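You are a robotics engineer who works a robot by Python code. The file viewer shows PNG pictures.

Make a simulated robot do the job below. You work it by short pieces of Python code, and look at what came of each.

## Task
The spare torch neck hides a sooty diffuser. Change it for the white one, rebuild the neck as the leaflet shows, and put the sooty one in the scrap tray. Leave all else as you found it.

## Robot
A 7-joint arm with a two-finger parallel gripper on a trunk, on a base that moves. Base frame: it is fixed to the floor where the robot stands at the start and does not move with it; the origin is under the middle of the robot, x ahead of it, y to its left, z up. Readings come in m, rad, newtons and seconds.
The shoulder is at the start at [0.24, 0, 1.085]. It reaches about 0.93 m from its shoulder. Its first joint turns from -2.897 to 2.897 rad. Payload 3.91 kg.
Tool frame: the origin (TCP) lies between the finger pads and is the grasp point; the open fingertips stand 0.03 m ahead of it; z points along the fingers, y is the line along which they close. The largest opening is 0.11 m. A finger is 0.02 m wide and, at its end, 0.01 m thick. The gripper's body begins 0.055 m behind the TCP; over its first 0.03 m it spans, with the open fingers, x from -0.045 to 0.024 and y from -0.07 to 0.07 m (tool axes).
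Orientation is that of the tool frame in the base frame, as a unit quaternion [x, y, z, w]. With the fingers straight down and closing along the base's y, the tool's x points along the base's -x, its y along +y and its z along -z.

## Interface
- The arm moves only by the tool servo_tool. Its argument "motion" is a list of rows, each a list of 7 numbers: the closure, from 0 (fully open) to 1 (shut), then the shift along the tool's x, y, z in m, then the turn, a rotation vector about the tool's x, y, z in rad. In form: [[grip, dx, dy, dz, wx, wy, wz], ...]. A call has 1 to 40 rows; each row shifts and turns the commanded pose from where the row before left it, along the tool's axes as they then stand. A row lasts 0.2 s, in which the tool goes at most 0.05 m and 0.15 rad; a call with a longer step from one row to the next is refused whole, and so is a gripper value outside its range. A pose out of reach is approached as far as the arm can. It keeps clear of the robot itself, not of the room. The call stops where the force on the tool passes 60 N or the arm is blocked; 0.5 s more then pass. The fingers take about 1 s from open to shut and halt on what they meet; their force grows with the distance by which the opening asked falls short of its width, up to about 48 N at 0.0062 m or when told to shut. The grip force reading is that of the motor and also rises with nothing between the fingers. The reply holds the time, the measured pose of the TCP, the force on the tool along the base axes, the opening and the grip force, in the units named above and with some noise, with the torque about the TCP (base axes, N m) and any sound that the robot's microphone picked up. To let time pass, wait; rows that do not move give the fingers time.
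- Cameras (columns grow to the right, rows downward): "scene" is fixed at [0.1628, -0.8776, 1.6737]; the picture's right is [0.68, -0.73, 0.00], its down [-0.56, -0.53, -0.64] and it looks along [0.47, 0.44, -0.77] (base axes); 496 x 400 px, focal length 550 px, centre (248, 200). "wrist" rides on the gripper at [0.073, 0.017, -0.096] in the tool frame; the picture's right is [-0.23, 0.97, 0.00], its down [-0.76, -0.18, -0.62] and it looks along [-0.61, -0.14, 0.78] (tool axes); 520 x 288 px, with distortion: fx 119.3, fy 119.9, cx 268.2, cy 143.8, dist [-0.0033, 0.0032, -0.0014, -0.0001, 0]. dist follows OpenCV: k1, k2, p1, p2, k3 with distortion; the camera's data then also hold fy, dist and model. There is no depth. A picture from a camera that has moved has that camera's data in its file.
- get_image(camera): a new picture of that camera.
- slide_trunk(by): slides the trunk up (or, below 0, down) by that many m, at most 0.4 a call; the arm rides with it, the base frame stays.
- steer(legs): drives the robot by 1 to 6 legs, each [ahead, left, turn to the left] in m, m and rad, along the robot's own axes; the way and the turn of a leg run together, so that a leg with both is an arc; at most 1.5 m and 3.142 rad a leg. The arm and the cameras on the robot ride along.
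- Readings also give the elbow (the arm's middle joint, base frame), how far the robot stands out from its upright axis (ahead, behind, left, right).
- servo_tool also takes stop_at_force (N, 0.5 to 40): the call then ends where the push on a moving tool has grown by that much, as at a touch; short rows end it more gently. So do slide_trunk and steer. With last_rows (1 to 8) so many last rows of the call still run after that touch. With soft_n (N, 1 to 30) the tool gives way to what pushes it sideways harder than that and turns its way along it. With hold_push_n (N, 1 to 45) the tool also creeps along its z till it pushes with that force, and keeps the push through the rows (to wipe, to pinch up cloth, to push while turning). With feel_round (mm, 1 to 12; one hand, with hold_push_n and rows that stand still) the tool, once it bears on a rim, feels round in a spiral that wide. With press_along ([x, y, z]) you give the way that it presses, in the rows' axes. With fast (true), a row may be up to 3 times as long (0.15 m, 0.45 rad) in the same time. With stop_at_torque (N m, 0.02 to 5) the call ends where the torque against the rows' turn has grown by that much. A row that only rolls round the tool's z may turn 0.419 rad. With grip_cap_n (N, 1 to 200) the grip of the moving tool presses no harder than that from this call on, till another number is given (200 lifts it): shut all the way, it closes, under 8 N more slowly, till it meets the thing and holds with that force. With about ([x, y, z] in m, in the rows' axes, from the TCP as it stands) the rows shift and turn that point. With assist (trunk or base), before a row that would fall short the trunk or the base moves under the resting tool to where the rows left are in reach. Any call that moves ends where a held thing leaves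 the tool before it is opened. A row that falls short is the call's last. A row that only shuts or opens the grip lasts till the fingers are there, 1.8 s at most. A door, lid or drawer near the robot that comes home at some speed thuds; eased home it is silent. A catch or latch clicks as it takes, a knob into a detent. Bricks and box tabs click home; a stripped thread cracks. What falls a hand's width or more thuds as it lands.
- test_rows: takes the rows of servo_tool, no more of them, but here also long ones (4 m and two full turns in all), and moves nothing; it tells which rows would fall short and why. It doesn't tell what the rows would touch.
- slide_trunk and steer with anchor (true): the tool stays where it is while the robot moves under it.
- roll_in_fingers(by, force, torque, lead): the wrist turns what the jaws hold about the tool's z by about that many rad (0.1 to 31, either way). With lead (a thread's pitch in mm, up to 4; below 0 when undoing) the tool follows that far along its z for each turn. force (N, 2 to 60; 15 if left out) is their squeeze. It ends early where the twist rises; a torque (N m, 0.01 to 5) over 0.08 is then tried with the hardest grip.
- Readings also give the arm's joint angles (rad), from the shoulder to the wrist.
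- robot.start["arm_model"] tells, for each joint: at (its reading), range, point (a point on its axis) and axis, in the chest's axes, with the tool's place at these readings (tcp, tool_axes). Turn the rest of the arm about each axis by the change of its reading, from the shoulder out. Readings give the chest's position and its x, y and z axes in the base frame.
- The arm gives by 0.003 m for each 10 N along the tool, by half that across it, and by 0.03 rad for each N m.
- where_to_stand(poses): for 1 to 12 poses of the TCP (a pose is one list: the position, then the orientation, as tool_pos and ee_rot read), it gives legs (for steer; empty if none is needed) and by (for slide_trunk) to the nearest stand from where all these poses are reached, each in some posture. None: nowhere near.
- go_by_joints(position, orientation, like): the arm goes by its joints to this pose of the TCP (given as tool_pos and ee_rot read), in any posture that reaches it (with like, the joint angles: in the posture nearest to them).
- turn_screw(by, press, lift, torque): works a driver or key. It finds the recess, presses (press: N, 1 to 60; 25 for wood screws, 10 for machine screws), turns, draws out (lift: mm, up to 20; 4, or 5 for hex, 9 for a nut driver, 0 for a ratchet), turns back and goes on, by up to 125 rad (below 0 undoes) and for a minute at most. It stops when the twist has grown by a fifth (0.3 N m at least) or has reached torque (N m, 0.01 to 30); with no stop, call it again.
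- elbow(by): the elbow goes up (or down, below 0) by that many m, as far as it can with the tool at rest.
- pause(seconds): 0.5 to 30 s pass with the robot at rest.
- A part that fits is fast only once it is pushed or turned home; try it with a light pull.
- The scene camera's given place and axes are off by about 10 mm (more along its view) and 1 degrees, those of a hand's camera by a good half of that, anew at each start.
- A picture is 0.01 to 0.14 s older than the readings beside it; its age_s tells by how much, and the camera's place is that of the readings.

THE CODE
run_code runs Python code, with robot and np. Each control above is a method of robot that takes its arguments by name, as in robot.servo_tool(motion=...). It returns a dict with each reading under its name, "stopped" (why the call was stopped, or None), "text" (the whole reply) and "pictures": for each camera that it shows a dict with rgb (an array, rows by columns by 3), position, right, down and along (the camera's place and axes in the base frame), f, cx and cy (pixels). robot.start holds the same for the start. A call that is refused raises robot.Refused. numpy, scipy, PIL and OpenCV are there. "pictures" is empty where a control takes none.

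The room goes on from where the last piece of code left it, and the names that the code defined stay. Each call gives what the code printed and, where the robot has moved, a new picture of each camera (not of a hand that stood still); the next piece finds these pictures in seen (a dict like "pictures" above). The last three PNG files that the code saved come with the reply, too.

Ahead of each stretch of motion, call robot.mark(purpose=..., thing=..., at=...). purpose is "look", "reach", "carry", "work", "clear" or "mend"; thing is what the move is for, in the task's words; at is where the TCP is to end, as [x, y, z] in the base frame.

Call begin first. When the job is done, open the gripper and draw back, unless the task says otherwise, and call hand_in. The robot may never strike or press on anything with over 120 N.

Request:
begin()

```text
The code runs in /workdir/runs/start0.
t: 0.0
tool_pos: [0.4765, -0.1828, 1.1981]
ee_rot: [0.0, 1.0, -0.001, 0.0]
wrist_force: [0.2, 0.4, -0.6]
wrist_torque: [0.0, 0.03, -0.02]
finger_gap: 0.1099
grip_force: 0.0
joint angles: [-0.471, 1.916, 0.815, 2.04, 0.857, 2.007, 1.269]
elbow: [0.5462, 0.1286, 1.2306]
trunk travel left (down, up): [-0.6, 0.082]
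robot x, y, heading: [0.0018, -0.0011, -0.002]
stands out: [0.62, 0.34, 0.34, 0.34]
chest position: [0.14, -0.0005, 1.0854]
chest axes: [[1.0, 0.0, 0.0], [0.0, 1.0, 0.0], [0.0, 0.0, 1.0]]
at 0 s; pictures: scene, wrist
```

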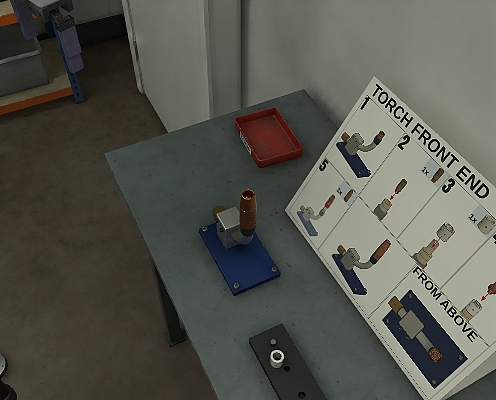

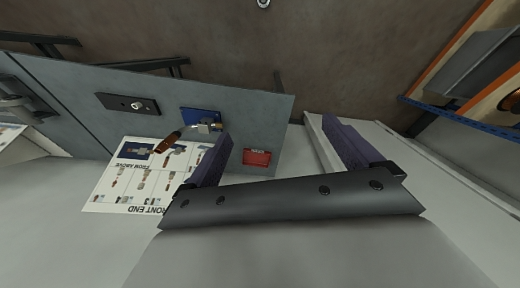

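```python
from PIL import Image
import cv2, json
s=robot.start
print({k:v for k,v in s.items() if k not in('pictures',)})
for k,p in s['pictures'].items():
    print(k,{a:b for a,b in p.items() if a!='rgb'})
def up(img,box,sc,name):
    x0,y0,x1,y1=box
    c=img[y0:y1,x0:x1]
    c=cv2.resize(c,None,fx=sc,fy=sc,interpolation=cv2.INTER_CUBIC)
    Image.fromarray(c).save(name)
sc=s['pictures']['scene']['rgb']; wr=s['pictures']['wrist']['rgb']
up(sc,(280,70,496,400),4,'a.png')
up(sc,(180,170,330,400),5,'b.png')
up(wr,(60,70,300,230),5,'c.png')
```

```text
{'stopped': None, 'text': 't: 0.0\ntool_pos: [0.4765, -0.1828, 1.1981]\nee_rot: [0.0, 1.0, -0.001, 0.0]\nwrist_force: [0.2, 0.4, -0.6]\nwrist_torque: [0.0, 0.03, -0.02]\nfinger_gap: 0.1099\ngrip_force: 0.0\njoint angles: [-0.471, 1.916, 0.815, 2.04, 0.857, 2.007, 1.269]\nelbow: [0.5462, 0.1286, 1.2306]\ntrunk travel left (down, up): [-0.6, 0.082]\nrobot x, y, heading: [0.0018, -0.0011, -0.002]\nstands out: [0.62, 0.34, 0.34, 0.34]\nchest position: [0.14, -0.0005, 1.0854]\nchest axes: [[1.0, 0.0, 0.0], [0.0, 1.0, 0.0], [0.0, 0.0, 1.0]]', 't': 0.0, 'tool_pos': [0.4765, -0.1828, 1.1981], 'ee_rot': [0.0, 1.0, -0.001, 0.0], 'wrist_force': [0.2, 0.4, -0.6], 'wrist_torque': [0.0, 0.03, -0.02], 'finger_gap': 0.1099, 'grip_force': 0.0, 'joint angles': [-0.471, 1.916, 0.815, 2.04, 0.857, 2.007, 1.269], 'elbow': [0.5462, 0.1286, 1.2306], 'trunk travel left (down, up)': [-0.6, 0.082], 'robot x, y, heading': [0.0018, -0.0011, -0.002], 'stands out': [0.62, 0.34, 0.34, 0.34], 'chest position': [0.14, -0.0005, 1.0854], 'chest axes': [[1.0, 0.0, 0.0], [0.0, 1.0, 0.0], [0.0, 0.0, 1.0]], 'arm_model': {'at': [-0.47089, 1.91602, 0.81437, 2.03959, 0.85643, 2.00748, 1.26973], 'range': [[-2.86234, 2.86234], [-1.15192, 2.16421], [-2.56563, 2.56563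], [0.03491, 2.56563], [-2.86234, 2.86234], [-2.00713, 2.00713], [-3.00197, 3.00197]], 'point': [[0.1, 0.0, 0.1], [0.1, 0.0, 0.0], [0.1906, 0.0461, 0.0365], [0.4062, 0.1271, 0.1446], [0.4036, 0.0289, 0.2143], [0.3377, -0.1829, 0.3179], [0.3377, -0.1829, 0.2479]], 'axis': [[0.0, 0.0, -1.0], [0.4536, -0.8912, 0.0], [0.8386, 0.4269, 0.3384], [0.5307, -0.5, -0.6844], [-0.2691, -0.8651, 0.4233], [0.9549, -0.297, 0.0002], [0.0, -0.0004, -1.0]], 'slides': [False, False, False, False, False, False, False], 'tcp': [0.3377, -0.183, 0.1129], 'tool_axes': [[-1.0, 0.0004, 0.0], [0.0004, 1.0, -0.0004], [0.0, -0.0004, -1.0]]}}
scene {'position': array([ 0.1628, -0.8776,  1.6737]), 'right': array([ 0.6831, -0.7303,  0.    ]), 'down': array([-0.5619, -0.5255, -0.6389]), 'along': array([ 0.4666,  0.4364, -0.7693]), 'f': 549.5, 'cx': 248.0, 'cy': 200.0, 'age_s': 0.063}
wrist {'position': array([ 0.4047, -0.1654,  1.2934]), 'right': array([2.278e-01, 9.738e-01, 7.000e-04]), 'down': array([ 0.7609, -0.1784,  0.6239]), 'along': array([ 0.6076, -0.1415, -0.7816]), 'f': 119.3, 'cx': 268.2, 'cy': 143.8, 'fy': 119.9, 'dist': array([-0.0033,  0.0032, -0.0014, -0.0001,  0.    ]), 'model': 'radial', 'age_s': 0.054}
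at 0 s; pictures: a.png, b.png, c.png
```

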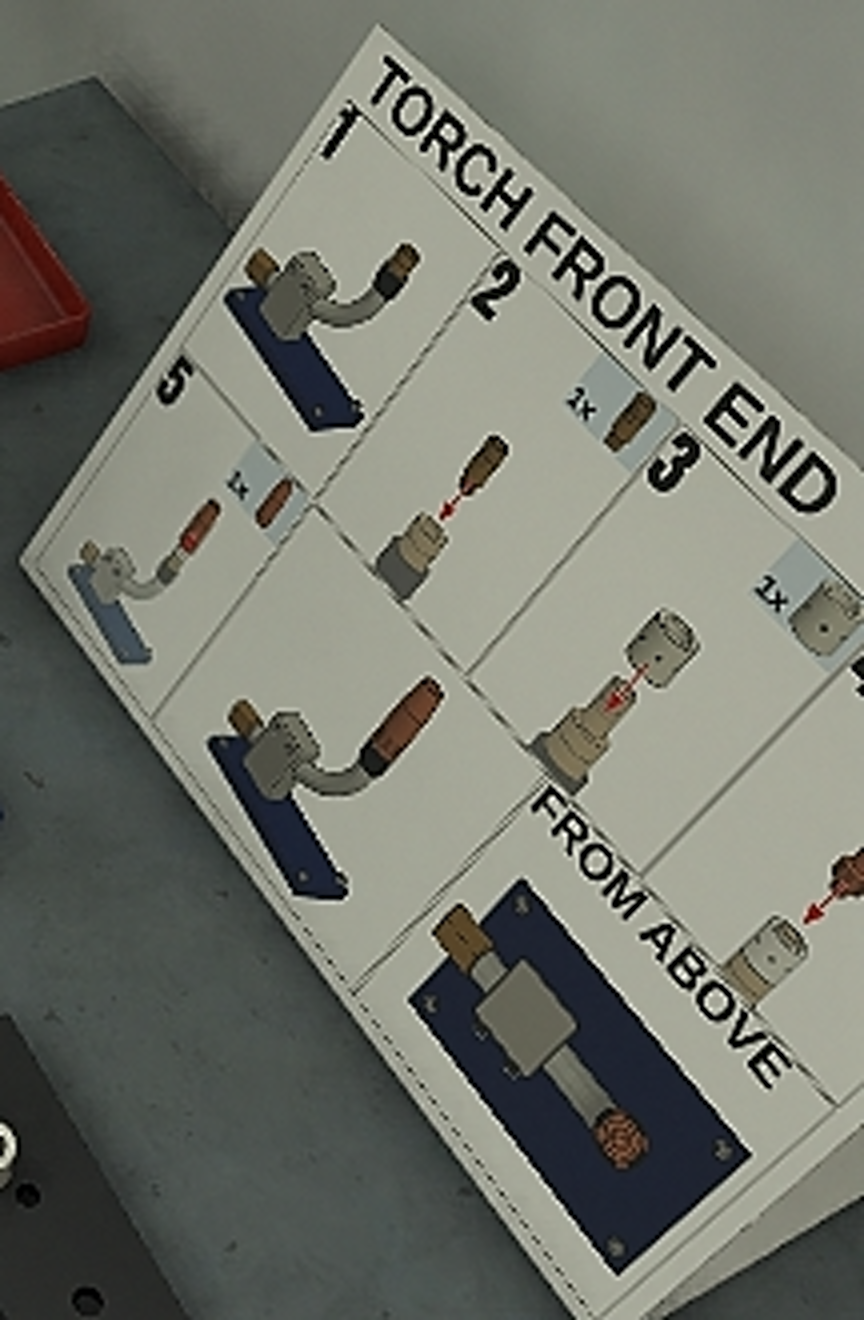

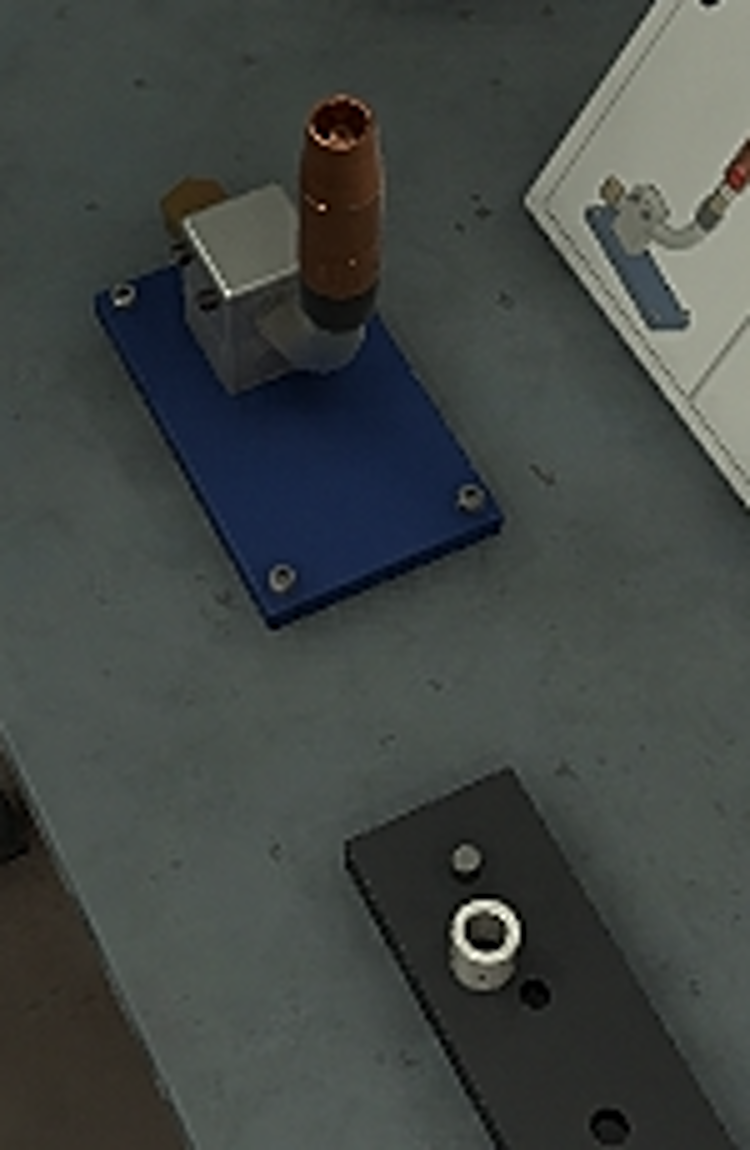

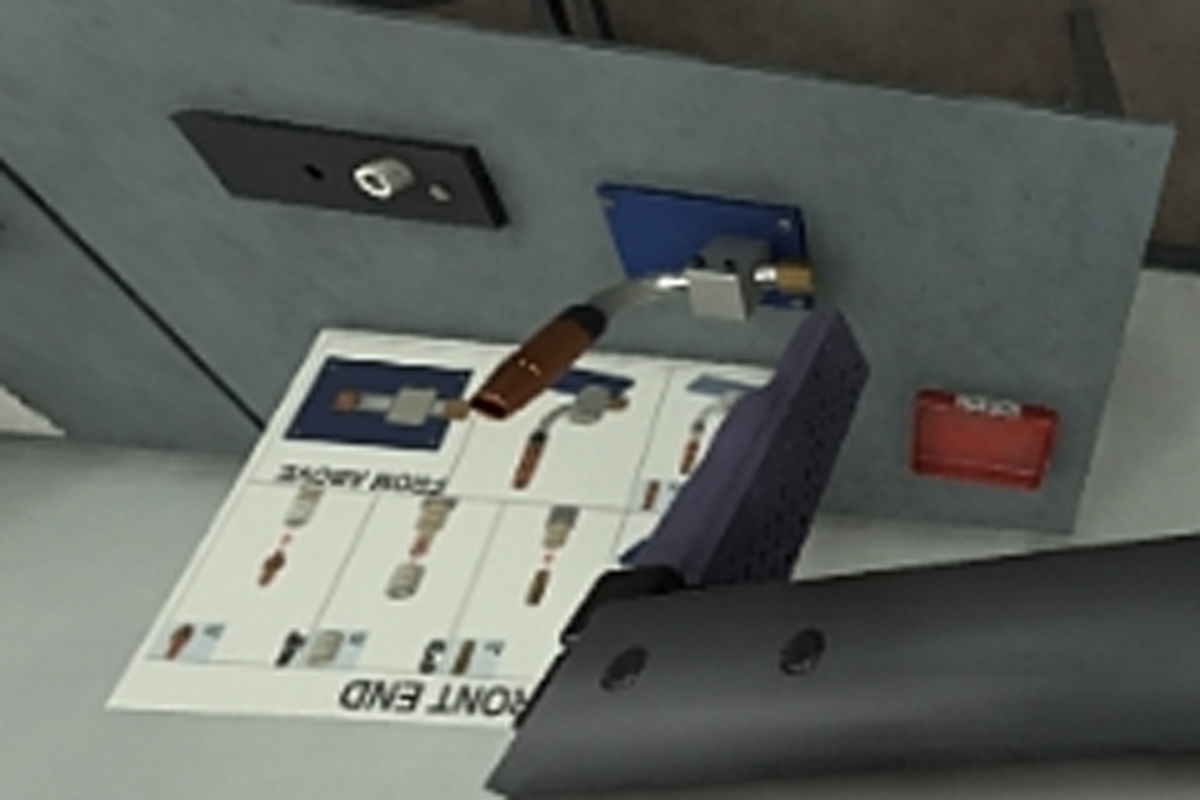

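```python
from scipy.spatial.transform import Rotation as R
def grab(cam,n=8):
    ims=[];P=None
    for i in range(n):
        r=robot.get_image(camera=cam); P=r['pictures'][cam]; ims.append(P['rgb'].astype(np.float32))
    P=dict(P); P['rgb']=np.clip(np.mean(ims,0),0,255).astype(np.uint8); P['f32']=np.mean(ims,0)
    return P
def ray(P,u,v):
    fx=P['f']; fy=P.get('fy',fx)
    if 'dist' in P:
        K=np.array([[fx,0,P['cx']],[0,fy,P['cy']],[0,0,1]])
        x,y=cv2.undistortPoints(np.array([[[u,v]]],float),K,np.array(P['dist'],float))[0,0]
    else: x,y=(u-P['cx'])/fx,(v-P['cy'])/fy
    d=x*np.array(P['right'])+y*np.array(P['down'])+np.array(P['along'])
    return np.array(P['position']),d/np.linalg.norm(d)
def proj(P,X):
    X=np.atleast_2d(X)-P['position']
    c=np.stack([X@P['right'],X@P['down'],X@P['along']],1)
    fx=P['f']; fy=P.get('fy',fx)
    K=np.array([[fx,0,P['cx']],[0,fy,P['cy']],[0,0,1]])
    return cv2.projectPoints(c,np.zeros(3),np.zeros(3),K,np.array(P.get('dist',np.zeros(5)),float))[0][:,0]
def tri(rays):
    A=np.zeros((3,3));b=np.zeros(3)
    for o,d in rays:
        M=np.eye(3)-np.outer(d,d);A+=M;b+=M@o
    X=np.linalg.solve(A,b)
    return X,[float(np.linalg.norm(np.cross(X-o,d))) for o,d in rays]
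def onz(P,u,v,z):
    o,d=ray(P,u,v); return o+d*(z-o[2])/d[2]
def crop(P,box,sc,name,grid=10,gain=1.0,pts=None):
    x0,y0,x1,y1=box
    img=P['f32'] if 'f32' in P else P['rgb'].astype(np.float32)
    c=cv2.resize(img[y0:y1,x0:x1],None,fx=sc,fy=sc,interpolation=cv2.INTER_CUBIC)
    c=np.clip(255*(np.clip(c,0,255)/255)**(1/gain),0,255).astype(np.uint8).copy()
    if grid:
        for x in range((x0//grid+1)*grid,x1,grid):
            cv2.line(c,(int((x-x0)*sc),0),(int((x-x0)*sc),8),(255,255,0),1); cv2.putText(c,str(x),(int((x-x0)*sc)-12,20),0,0.4,(255,255,0),1)
        for y in range((y0//grid+1)*grid,y1,grid):
            cv2.line(c,(0,int((y-y0)*sc)),(8,int((y-y0)*sc)),(255,255,0),1); cv2.putText(c,str(y),(10,int((y-y0)*sc)+4),0,0.4,(255,255,0),1)
    if pts is not None:
        for u,v in pts: cv2.circle(c,(int(round((u-x0)*sc)),int(round((v-y0)*sc))),2,(0,255,0),-1)
    Image.fromarray(c).save(name)
np.set_printoptions(precision=4,suppress=True,linewidth=150)
S0=grab('scene',12); W0=grab('wrist',12)
crop(S0,(190,180,290,300),10,'a.png',gain=1.4)
crop(S0,(240,315,340,400),10,'b.png',gain=1.5)
crop(W0,(85,80,235,165),10,'c.png',gain=1.3)
```

```text
at 0 s; pictures: a.png, b.png, c.png
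```

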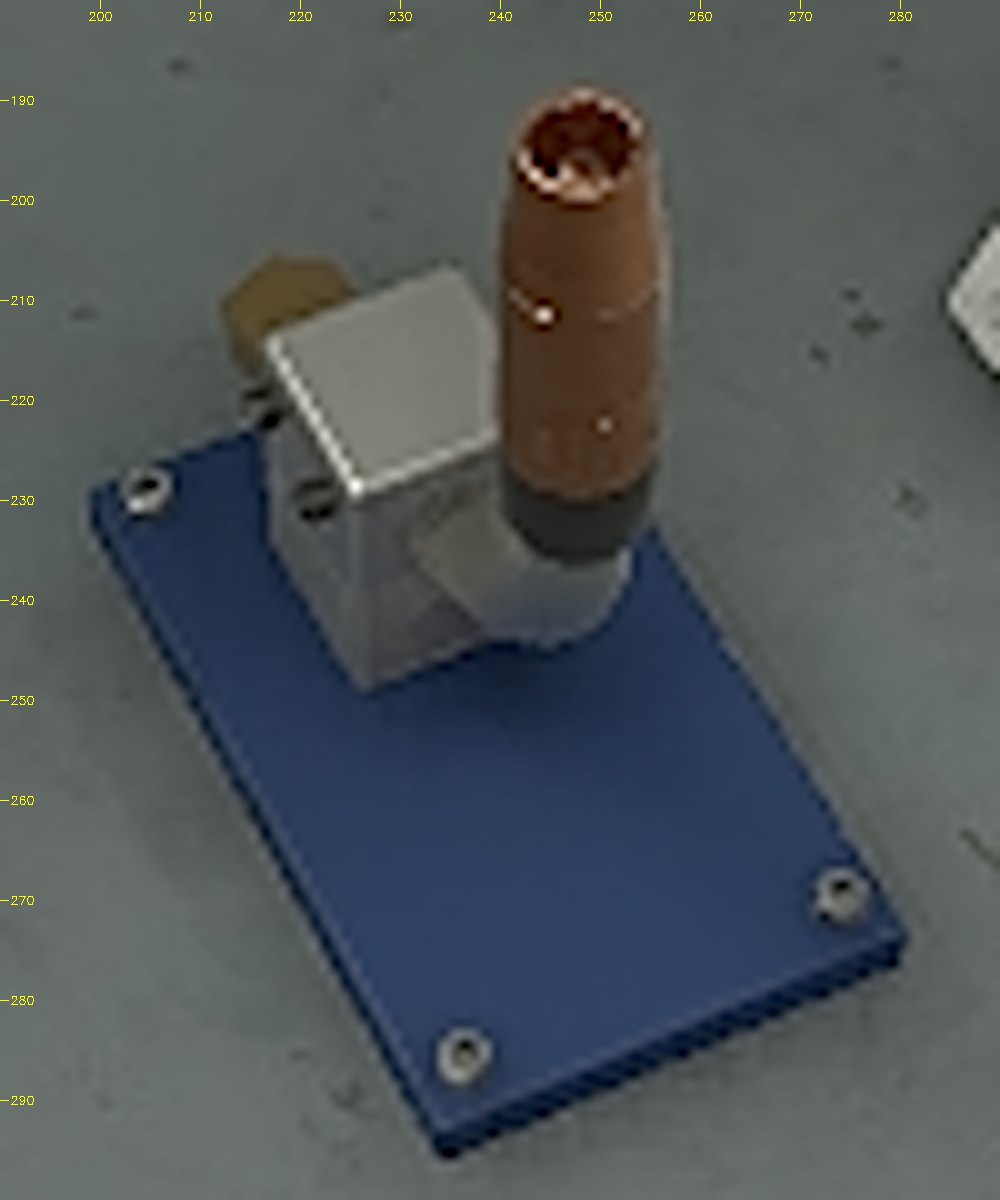

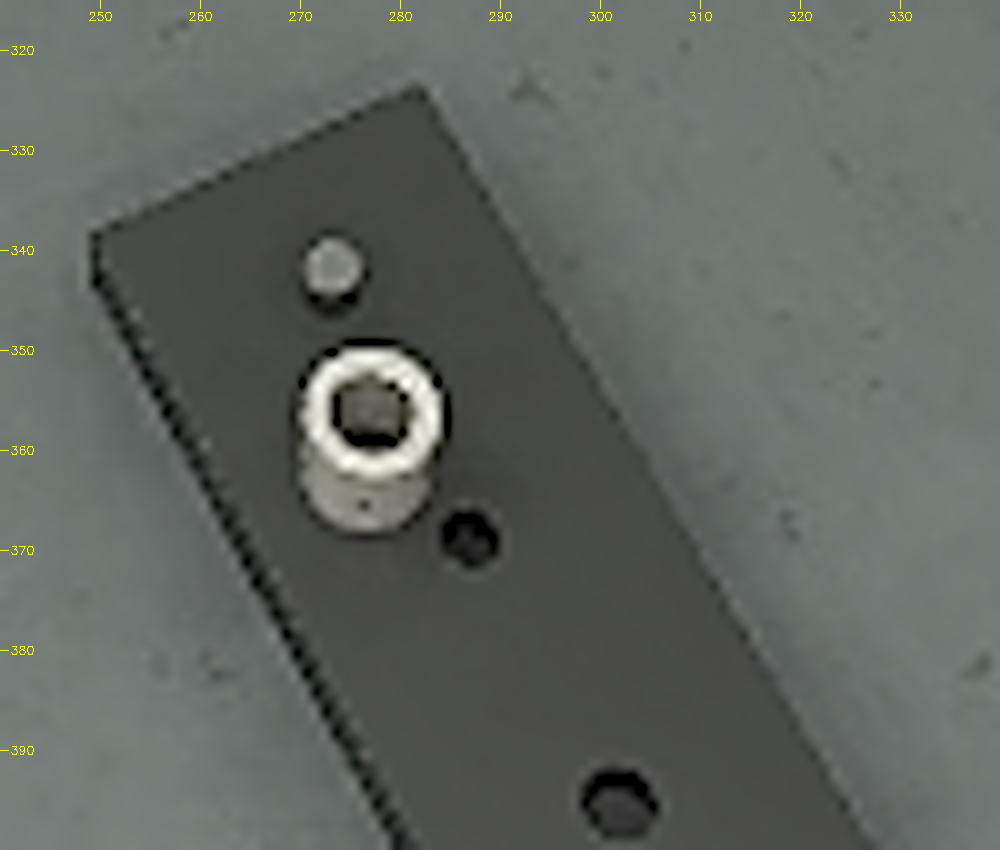

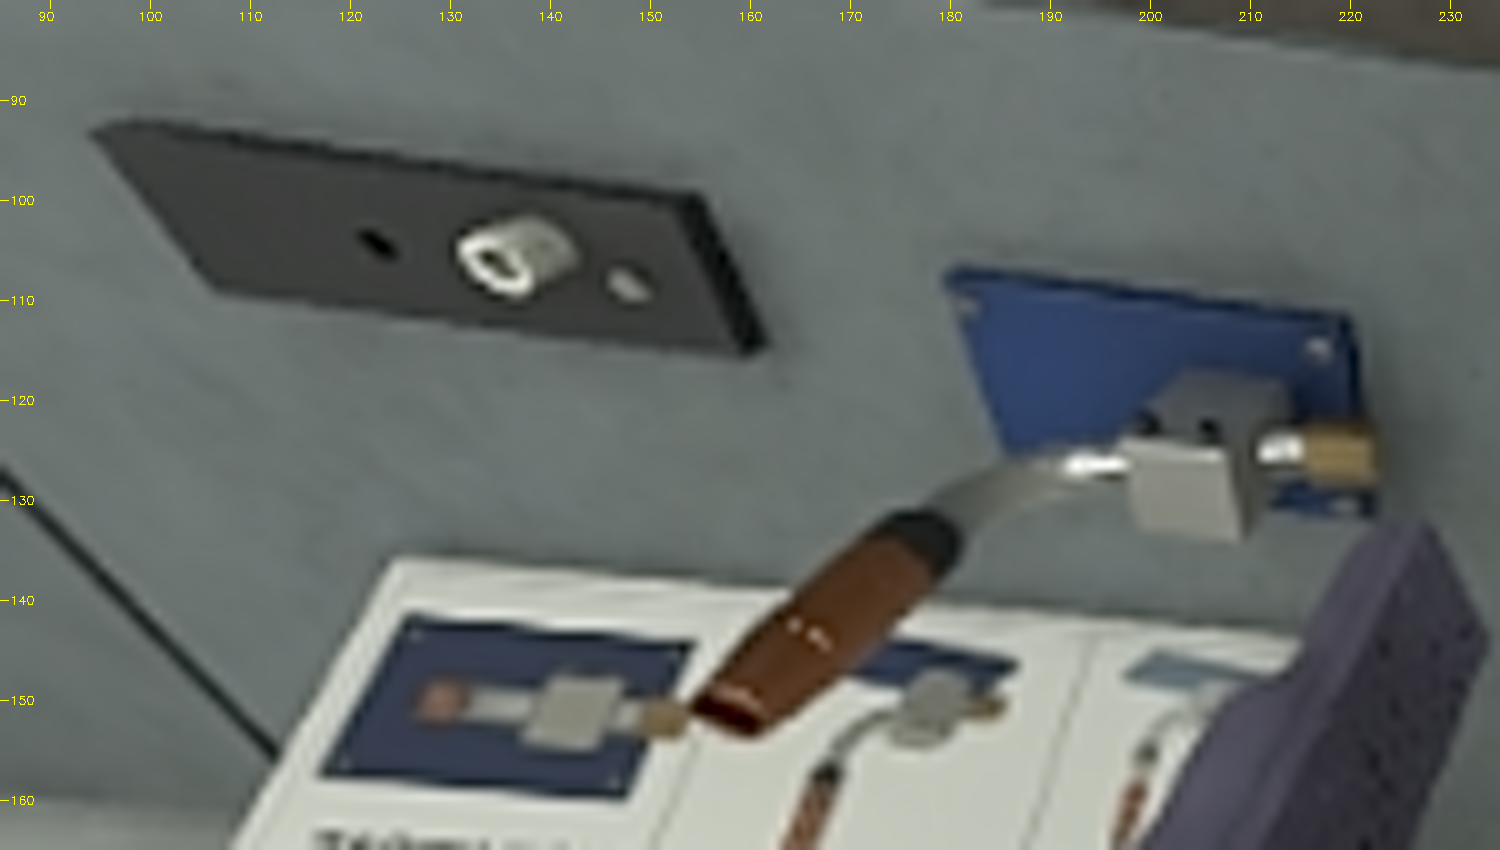

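```python
pairs={
'plateA':((199.0,229.3),(219.6,112.4)),
'plateB':((234.3,293.6),(179.4,107.8)),
'boltA':((204.7,228.8),(216.8,114.8)),
'boltB':((236.4,285.3),(181.6,110.4)),
'blkA':((217.0,214.2),(207.6,125.0)),
'blkB':((225.6,228.8),(197.3,123.8)),
'blkC':((235.3,206.5),(209.2,134.2)),
'noz':((247.9,194.4),(157.6,151.5)),
'white':((277.2,356.1),(134.6,106.0)),
'peg':((273.3,341.6),(147.3,108.2)),
'hole2':((302,395.3),(122.8,104.4)),
'hA':((249,338.4),(152.5,100.6)),
'hB':((282.3,323.3),(159.5,115.6)),
}
T={}
for k,(a,b) in pairs.items():
    X,e=tri([ray(S0,*a),ray(W0,*b)]);T[k]=X;print(k,X,np.round(e,4))
crop(S0,(225,95,315,175),10,'a.png',gain=1.3)
crop(S0,(400,150,496,340),7,'b.png',gain=1.0)
crop(W0,(75,130,215,220),10,'c.png',gain=1.0)
```

```text
plateA [ 0.5493 -0.3937  0.853 ] [0.0025 0.0025]
plateB [ 0.4977 -0.5355  0.8508] [0.0031 0.0031]
boltA [ 0.5535 -0.405   0.8607] [0.0022 0.0022]
boltB [ 0.5082 -0.5294  0.857 ] [0.002 0.002]
blkA [ 0.5646 -0.4281  0.9129] [0.0013 0.0013]
blkB [ 0.552  -0.4617  0.9128] [0.0011 0.0011]
blkC [ 0.599  -0.4409  0.9159] [0.0025 0.0025]
noz [ 0.5514 -0.5147  1.0477] [0.001 0.001]
white [ 0.453  -0.6687  0.8736] [0.0013 0.0013]
peg [ 0.4716 -0.6451  0.8613] [0.0014 0.0014]
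hole2 [ 0.4403 -0.7312  0.8521] [0.002 0.002]
hA [ 0.4527 -0.6108  0.8535] [0.0021 0.0021]
hB [ 0.5086 -0.6324  0.8535] [0.0014 0.0014]
at 0 s; pictures: a.png, b.png, c.png
```

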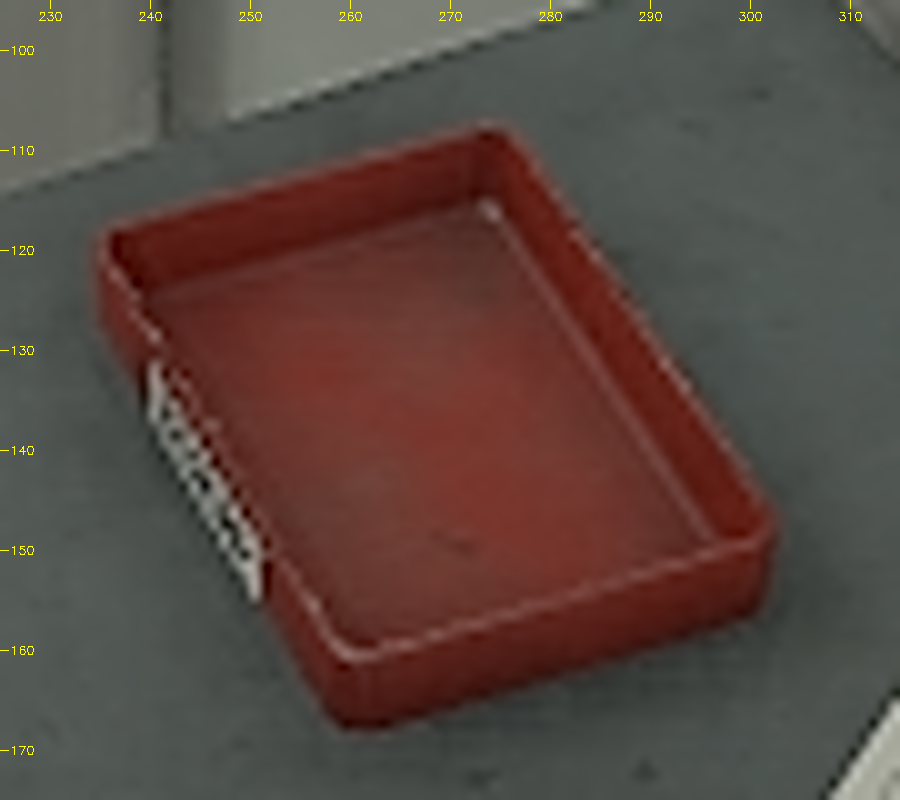

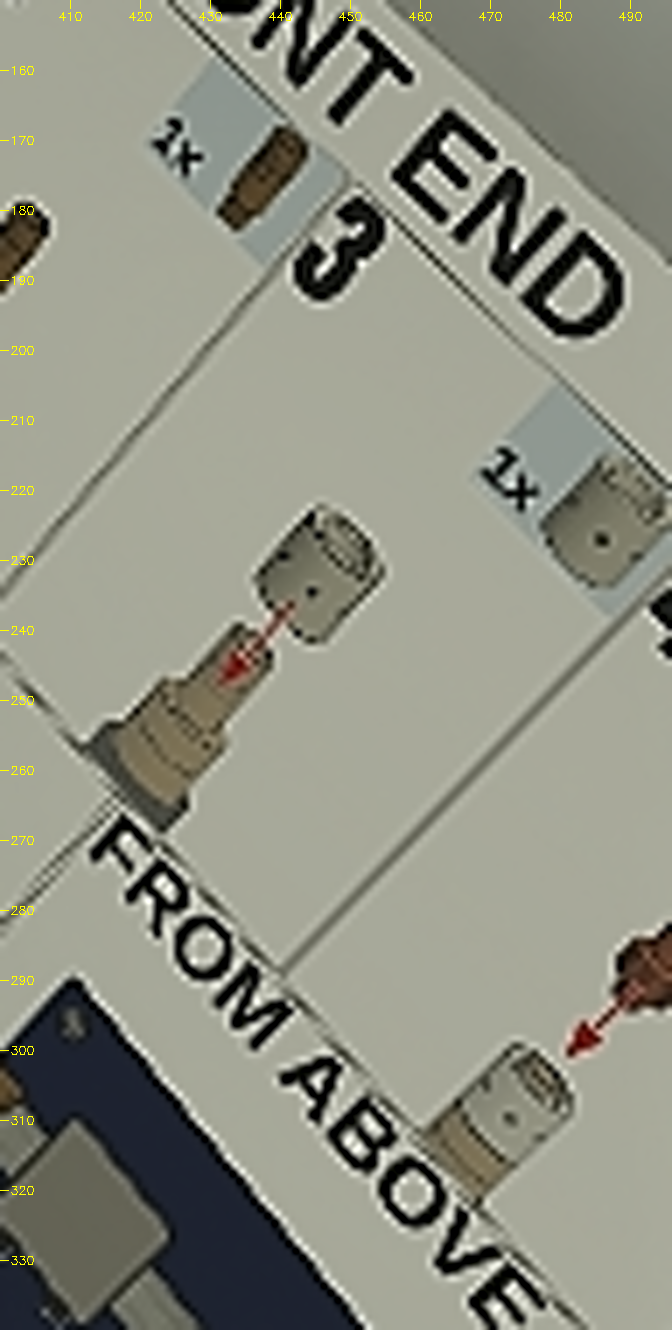

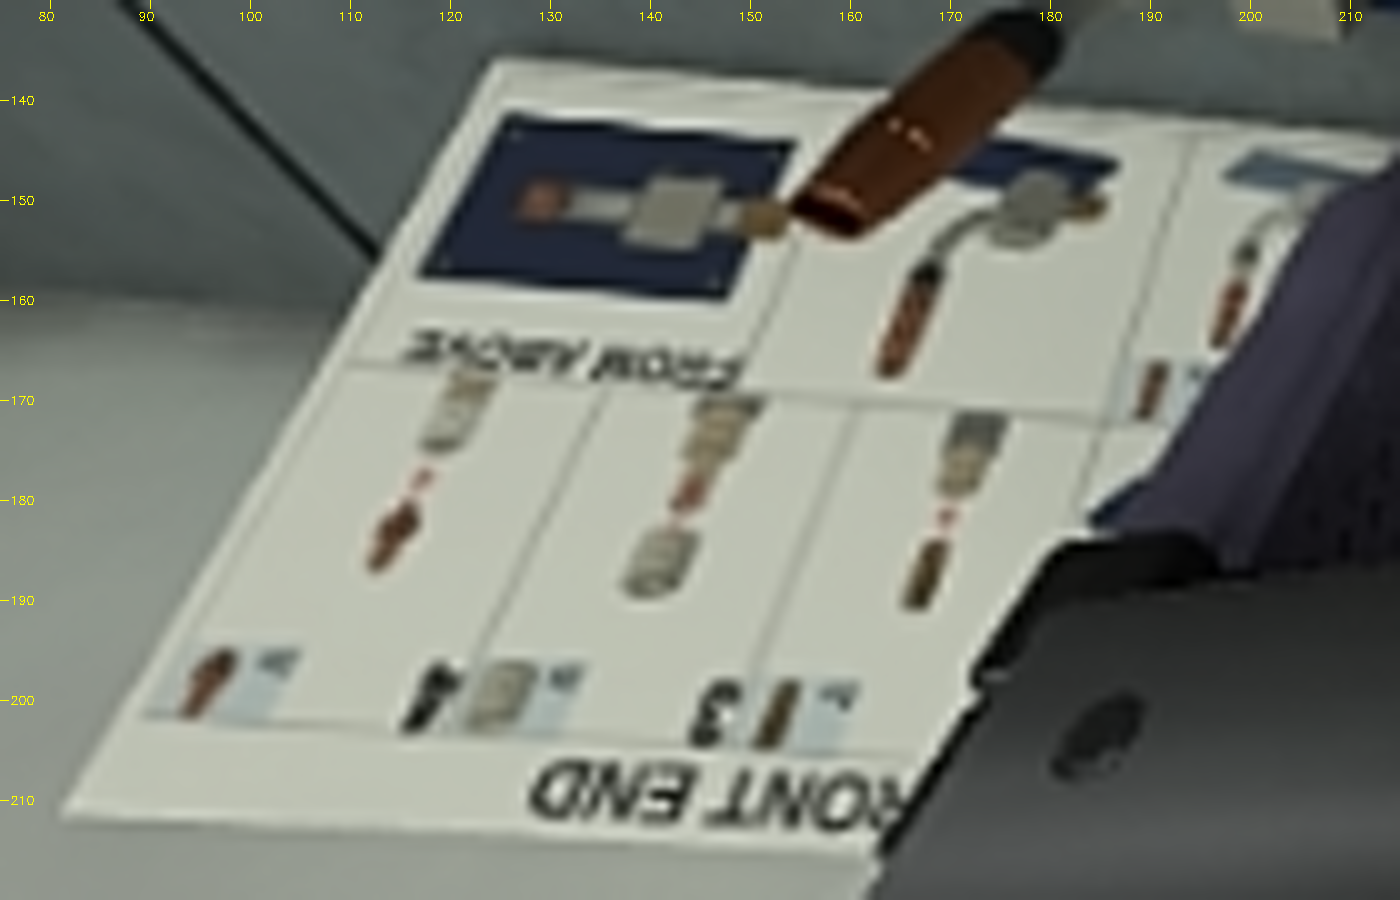

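```python
zt=0.842
for n,uv in dict(c1=(105,153.5),e=(222,399),c2=(304,89),l1=(285,210),l2=(424,399)).items(): print(n,onz(S0,*uv,zt))
for n,uv in dict(t1=(235,118.5),t2=(275,107),t3=(302.5,148),t4=(259.5,161.5)).items(): print(n,onz(S0,*uv,zt+0.022))
print('hole1',onz(S0,287,369,0.8525),'hole2',onz(S0,302,395.3,0.8525),'white base',onz(S0,276.5,362,0.8525),'peg base',onz(S0,273.1,343.8,0.8525))
print('holder far',onz(W0,94,93.2,0.8525),onz(W0,106.5,109.2,0.8525))
print('leaf top',tri([ray(S0,374.5,76),ray(W0,200,215)]))
def quat_yaw(psi):
    # fingers down; psi=0: tool y along +y
    return (R.from_euler('z',psi)*R.from_quat([0,1,0,0])).as_quat()
for psi in np.radians([-20,70,-110]):
    q=list(quat_yaw(psi))
    poses=[[0.551,-0.515,1.15]+q,[0.551,-0.515,1.0]+q,[0.453,-0.669,0.885]+q,[0.43,-0.77,0.89]+q,[0.43,-0.77,1.05]+q,[0.74,-0.35,0.88]+q]
    r=robot.where_to_stand(poses=poses); print(np.degrees(psi),r['text'])
# rectified leaflet
src=np.float32([[374.5,76],[285,210],[424,399.5],[496,317]])
Image.fromarray(cv2.resize(W0['rgb'],None,fx=3,fy=3,interpolation=cv2.INTER_CUBIC)).save('a.png')
Image.fromarray(cv2.resize(S0['rgb'],None,fx=3,fy=3,interpolation=cv2.INTER_CUBIC)).save('b.png')
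```

```text
c1 [ 0.554  -0.0974  0.842 ]
e [ 0.3546 -0.6443  0.842 ]
c2 [ 1.0068 -0.2695  0.842 ]
l1 [ 0.6978 -0.4754  0.842 ]
l2 [ 0.5633 -0.8675  0.842 ]
t1 [ 0.8035 -0.2395  0.864 ]
t2 [ 0.8918 -0.2782  0.864 ]
t3 [ 0.8339 -0.405   0.864 ]
t4 [ 0.7442 -0.3658  0.864 ]
hole1 [ 0.4538 -0.688   0.8525] hole2 [ 0.4381 -0.731   0.8525] white base [ 0.4512 -0.6687  0.8525] peg base [ 0.4704 -0.6448  0.8525]
holder far [ 0.389  -0.7898  0.8525] [ 0.4436 -0.8095  0.8525]
leaf top (array([ 0.8324, -0.5323,  1.11  ]), [0.004821373345404282, 0.004821373345404173])
-20.0 legs: [[0.075, -0.225, 0.0]]
by: 0.0
70.0 legs: [[0.075, -0.225, 0.0]]
by: 0.0
-110.0 legs: [[0.075, -0.225, 0.0]]
by: 0.0
at 0 s; pictures: scene, wrist, a.png, b.png
```

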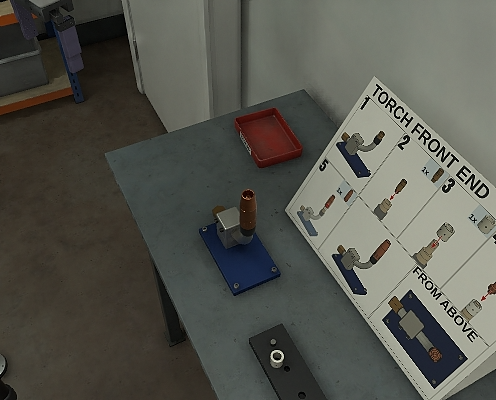

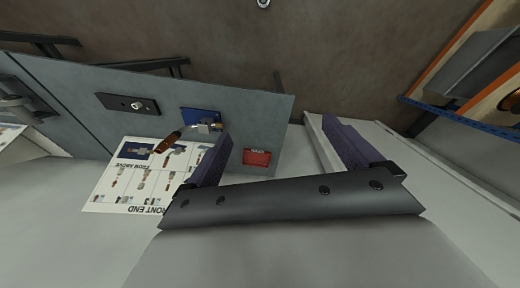

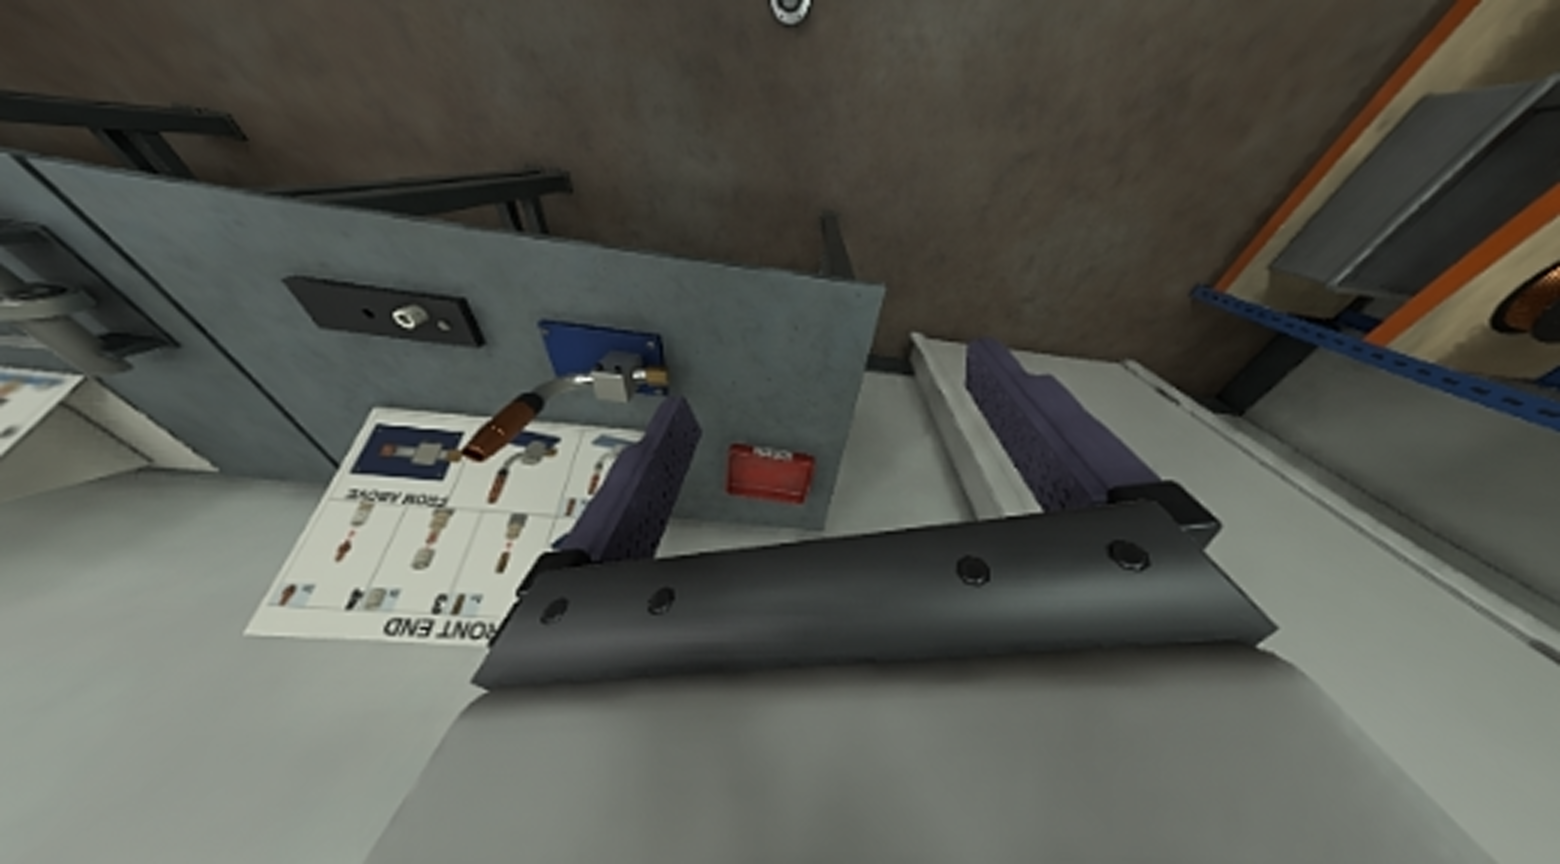

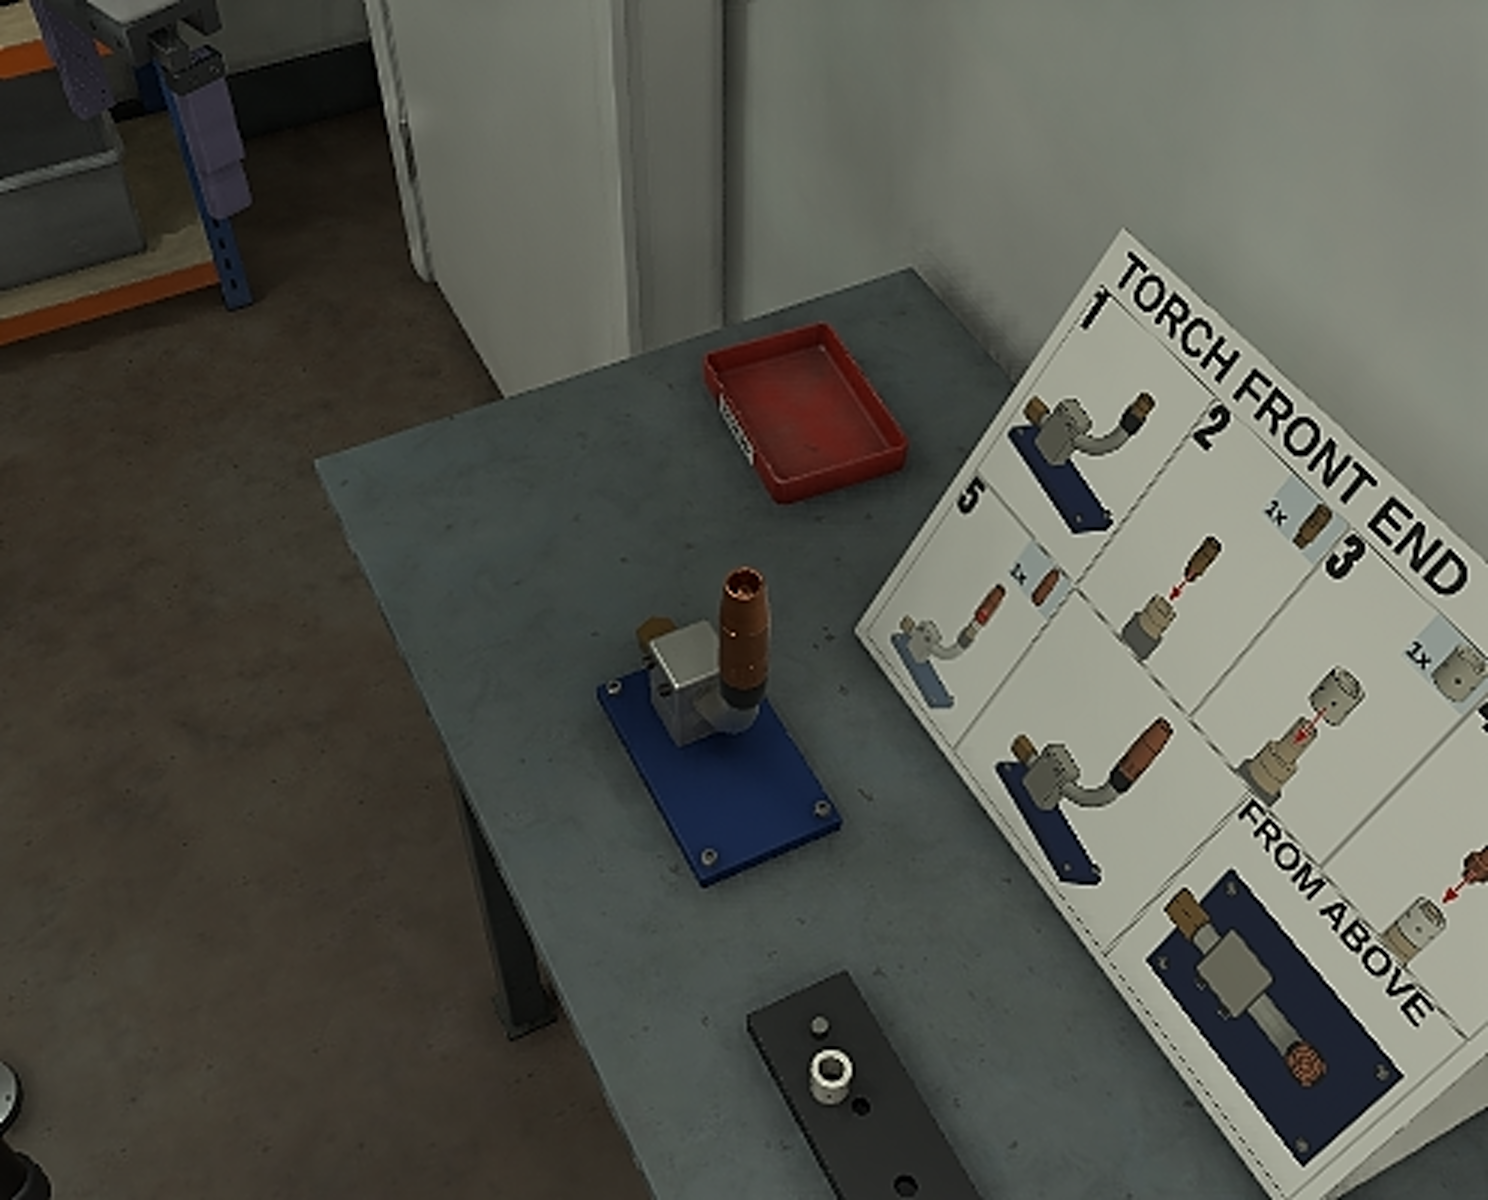

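```python
for psi in np.radians([-110,-60]):
    q=list(quat_yaw(psi))
    poses=[[0.551,-0.515,1.16]+q,[0.551,-0.515,1.0]+q,[0.453,-0.669,0.885]+q,[0.42,-0.775,0.89]+q,[0.42,-0.775,1.05]+q,[0.81,-0.32,0.88]+q,[0.81,-0.32,1.0]+q]
    r=robot.where_to_stand(poses=poses); print(np.degrees(psi),r['text'])
import inspect
print([m for m in dir(robot) if not m.startswith('_')])
r=robot.get_image(camera='wrist'); print({k:v for k,v in r.items() if k!='pictures'})
P=r['pictures']['wrist']
Rt=R.from_quat(s['ee_rot']).as_matrix()
print(Rt.T@(P['position']-np.array(s['tool_pos'])), Rt.T@P['right'],Rt.T@P['down'],Rt.T@P['along'])
crop(W0,(170,100,420,230),6,'a.png',gain=1.5)
```

```text
-110.0 legs: [[0.075, -0.225, 0.0]]
by: 0.0
-59.99999999999999 legs: [[0.075, -0.225, 0.0]]
by: 0.0
['Refused', 'start']
{'stopped': None, 'text': 'taken', 'taken': ''}
[ 0.0718  0.0172 -0.0953] [-0.2278  0.9738 -0.0026] [-0.7609 -0.1796 -0.6235] [-0.6076 -0.1399  0.7819]
at 0 s; pictures: scene, wrist, a.png
```

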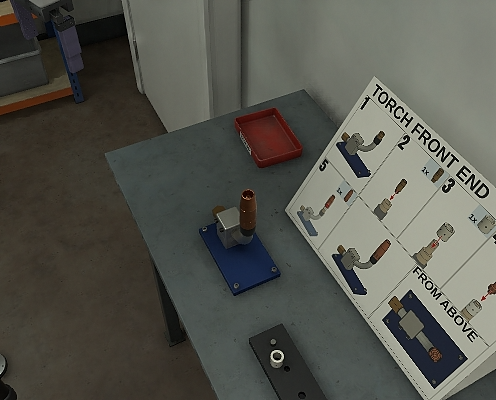

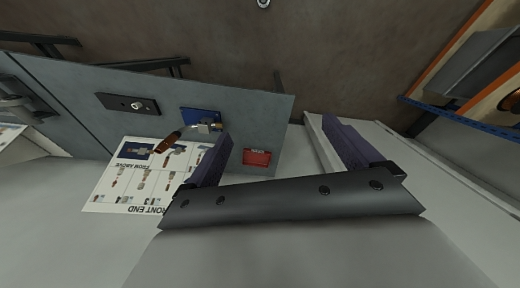

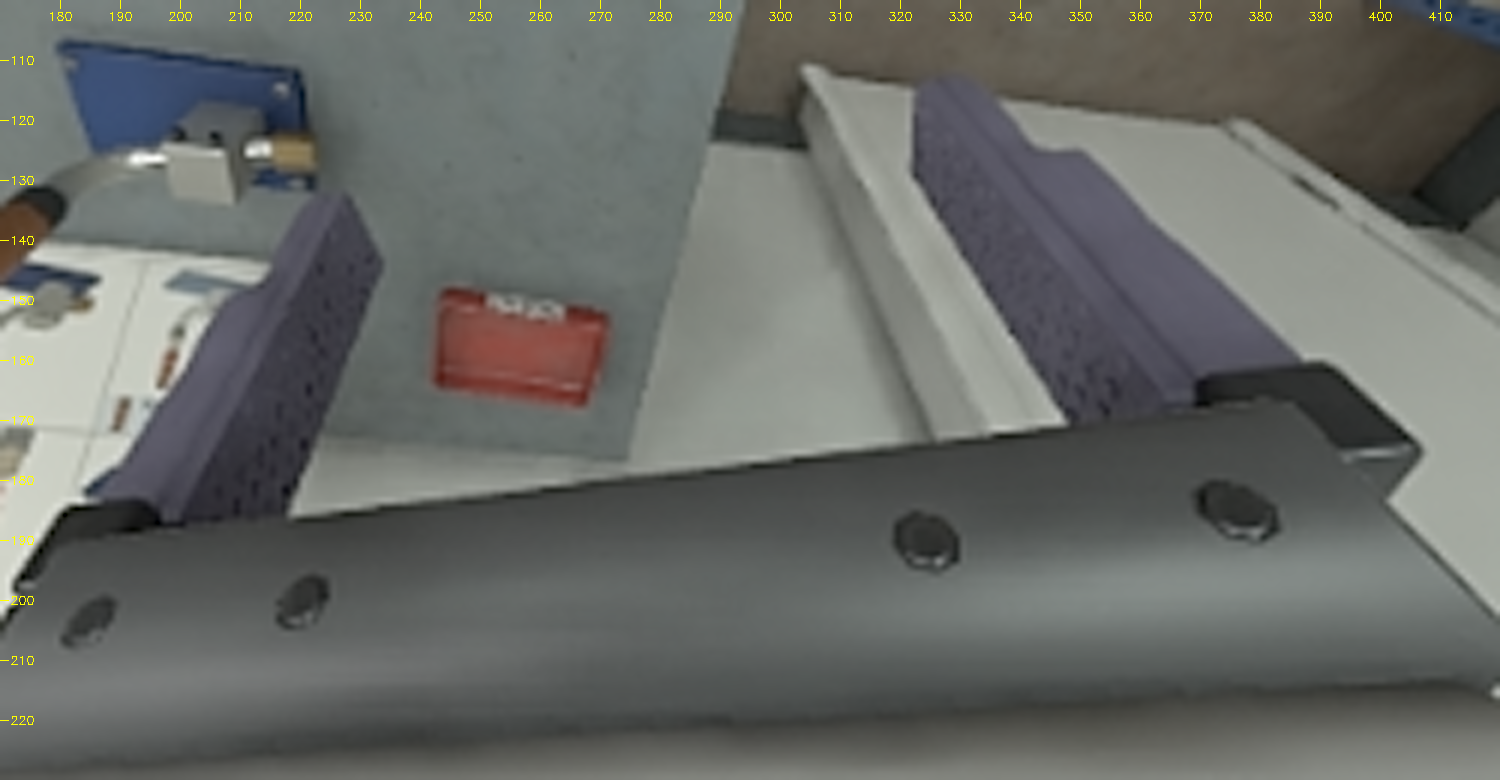

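```python
for i in range(4):
    P=robot.get_image(camera='wrist')['pictures']['wrist']; print(P['position'],P['along'])
tp=np.array(s['tool_pos'])
pts=np.array([[sx*0.01,sy*0.055,z] for sy in(-1,1) for sx in(-1,1) for z in (0.03,0.0)])
uv=proj(W0,tp+pts@Rt.T); print(np.c_[pts,uv])
crop(W0,(170,100,420,230),6,'a.png',gain=1.5,pts=uv)
robot.mark(purpose="reach",thing="nozzle of the spare torch neck",at=[0.551,-0.408,1.198])
r=robot.steer(legs=[[0.075,-0.225,0.0]]); print(r['text'])
last=r
W1=grab('wrist',8); S1=grab('scene',8); st1=r
```

```text
[ 0.4047 -0.1654  1.2934] [ 0.6076 -0.1415 -0.7816]
[ 0.4047 -0.1654  1.2934] [ 0.6076 -0.1415 -0.7816]
[ 0.4047 -0.1654  1.2934] [ 0.6076 -0.1415 -0.7816]
[ 0.4047 -0.1654  1.2934] [ 0.6076 -0.1415 -0.7816]
[[ -0.01    -0.055    0.03   228.8831 141.5502]
 [ -0.01    -0.055    0.     222.1117 157.8357]
 [  0.01    -0.055    0.03   221.8634 128.8269]
 [  0.01    -0.055    0.     213.0706 144.3042]
 [ -0.01     0.055    0.03   314.3534 124.6619]
 [ -0.01     0.055    0.     323.5089 139.7417]
 [  0.01     0.055    0.03   314.4979 108.8541]
 [  0.01     0.055    0.     324.7345 122.1953]]
t: 2.6
tool_pos: [0.5532, -0.4057, 1.1978]
ee_rot: [-0.001, 1.0, -0.001, 0.0]
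wrist_force: [0.9, -0.3, 0.2]
wrist_torque: [0.04, 0.0, -0.03]
finger_gap: 0.1099
grip_force: 0.1
joint angles: [-0.471, 1.916, 0.815, 2.04, 0.857, 2.007, 1.269]
elbow: [0.6215, -0.0959, 1.229]
trunk travel left (down, up): [-0.6, 0.082]
robot x, y, heading: [0.0738, -0.2242, 0.001]
stands out: [0.62, 0.34, 0.34, 0.34]
chest position: [0.2153, -0.2246, 1.0844]
chest axes: [[1.0, 0.0016, -0.0001], [-0.0016, 1.0, 0.0003], [0.0001, -0.0003, 1.0]]
at 3 s; pictures: scene, wrist, a.png
```

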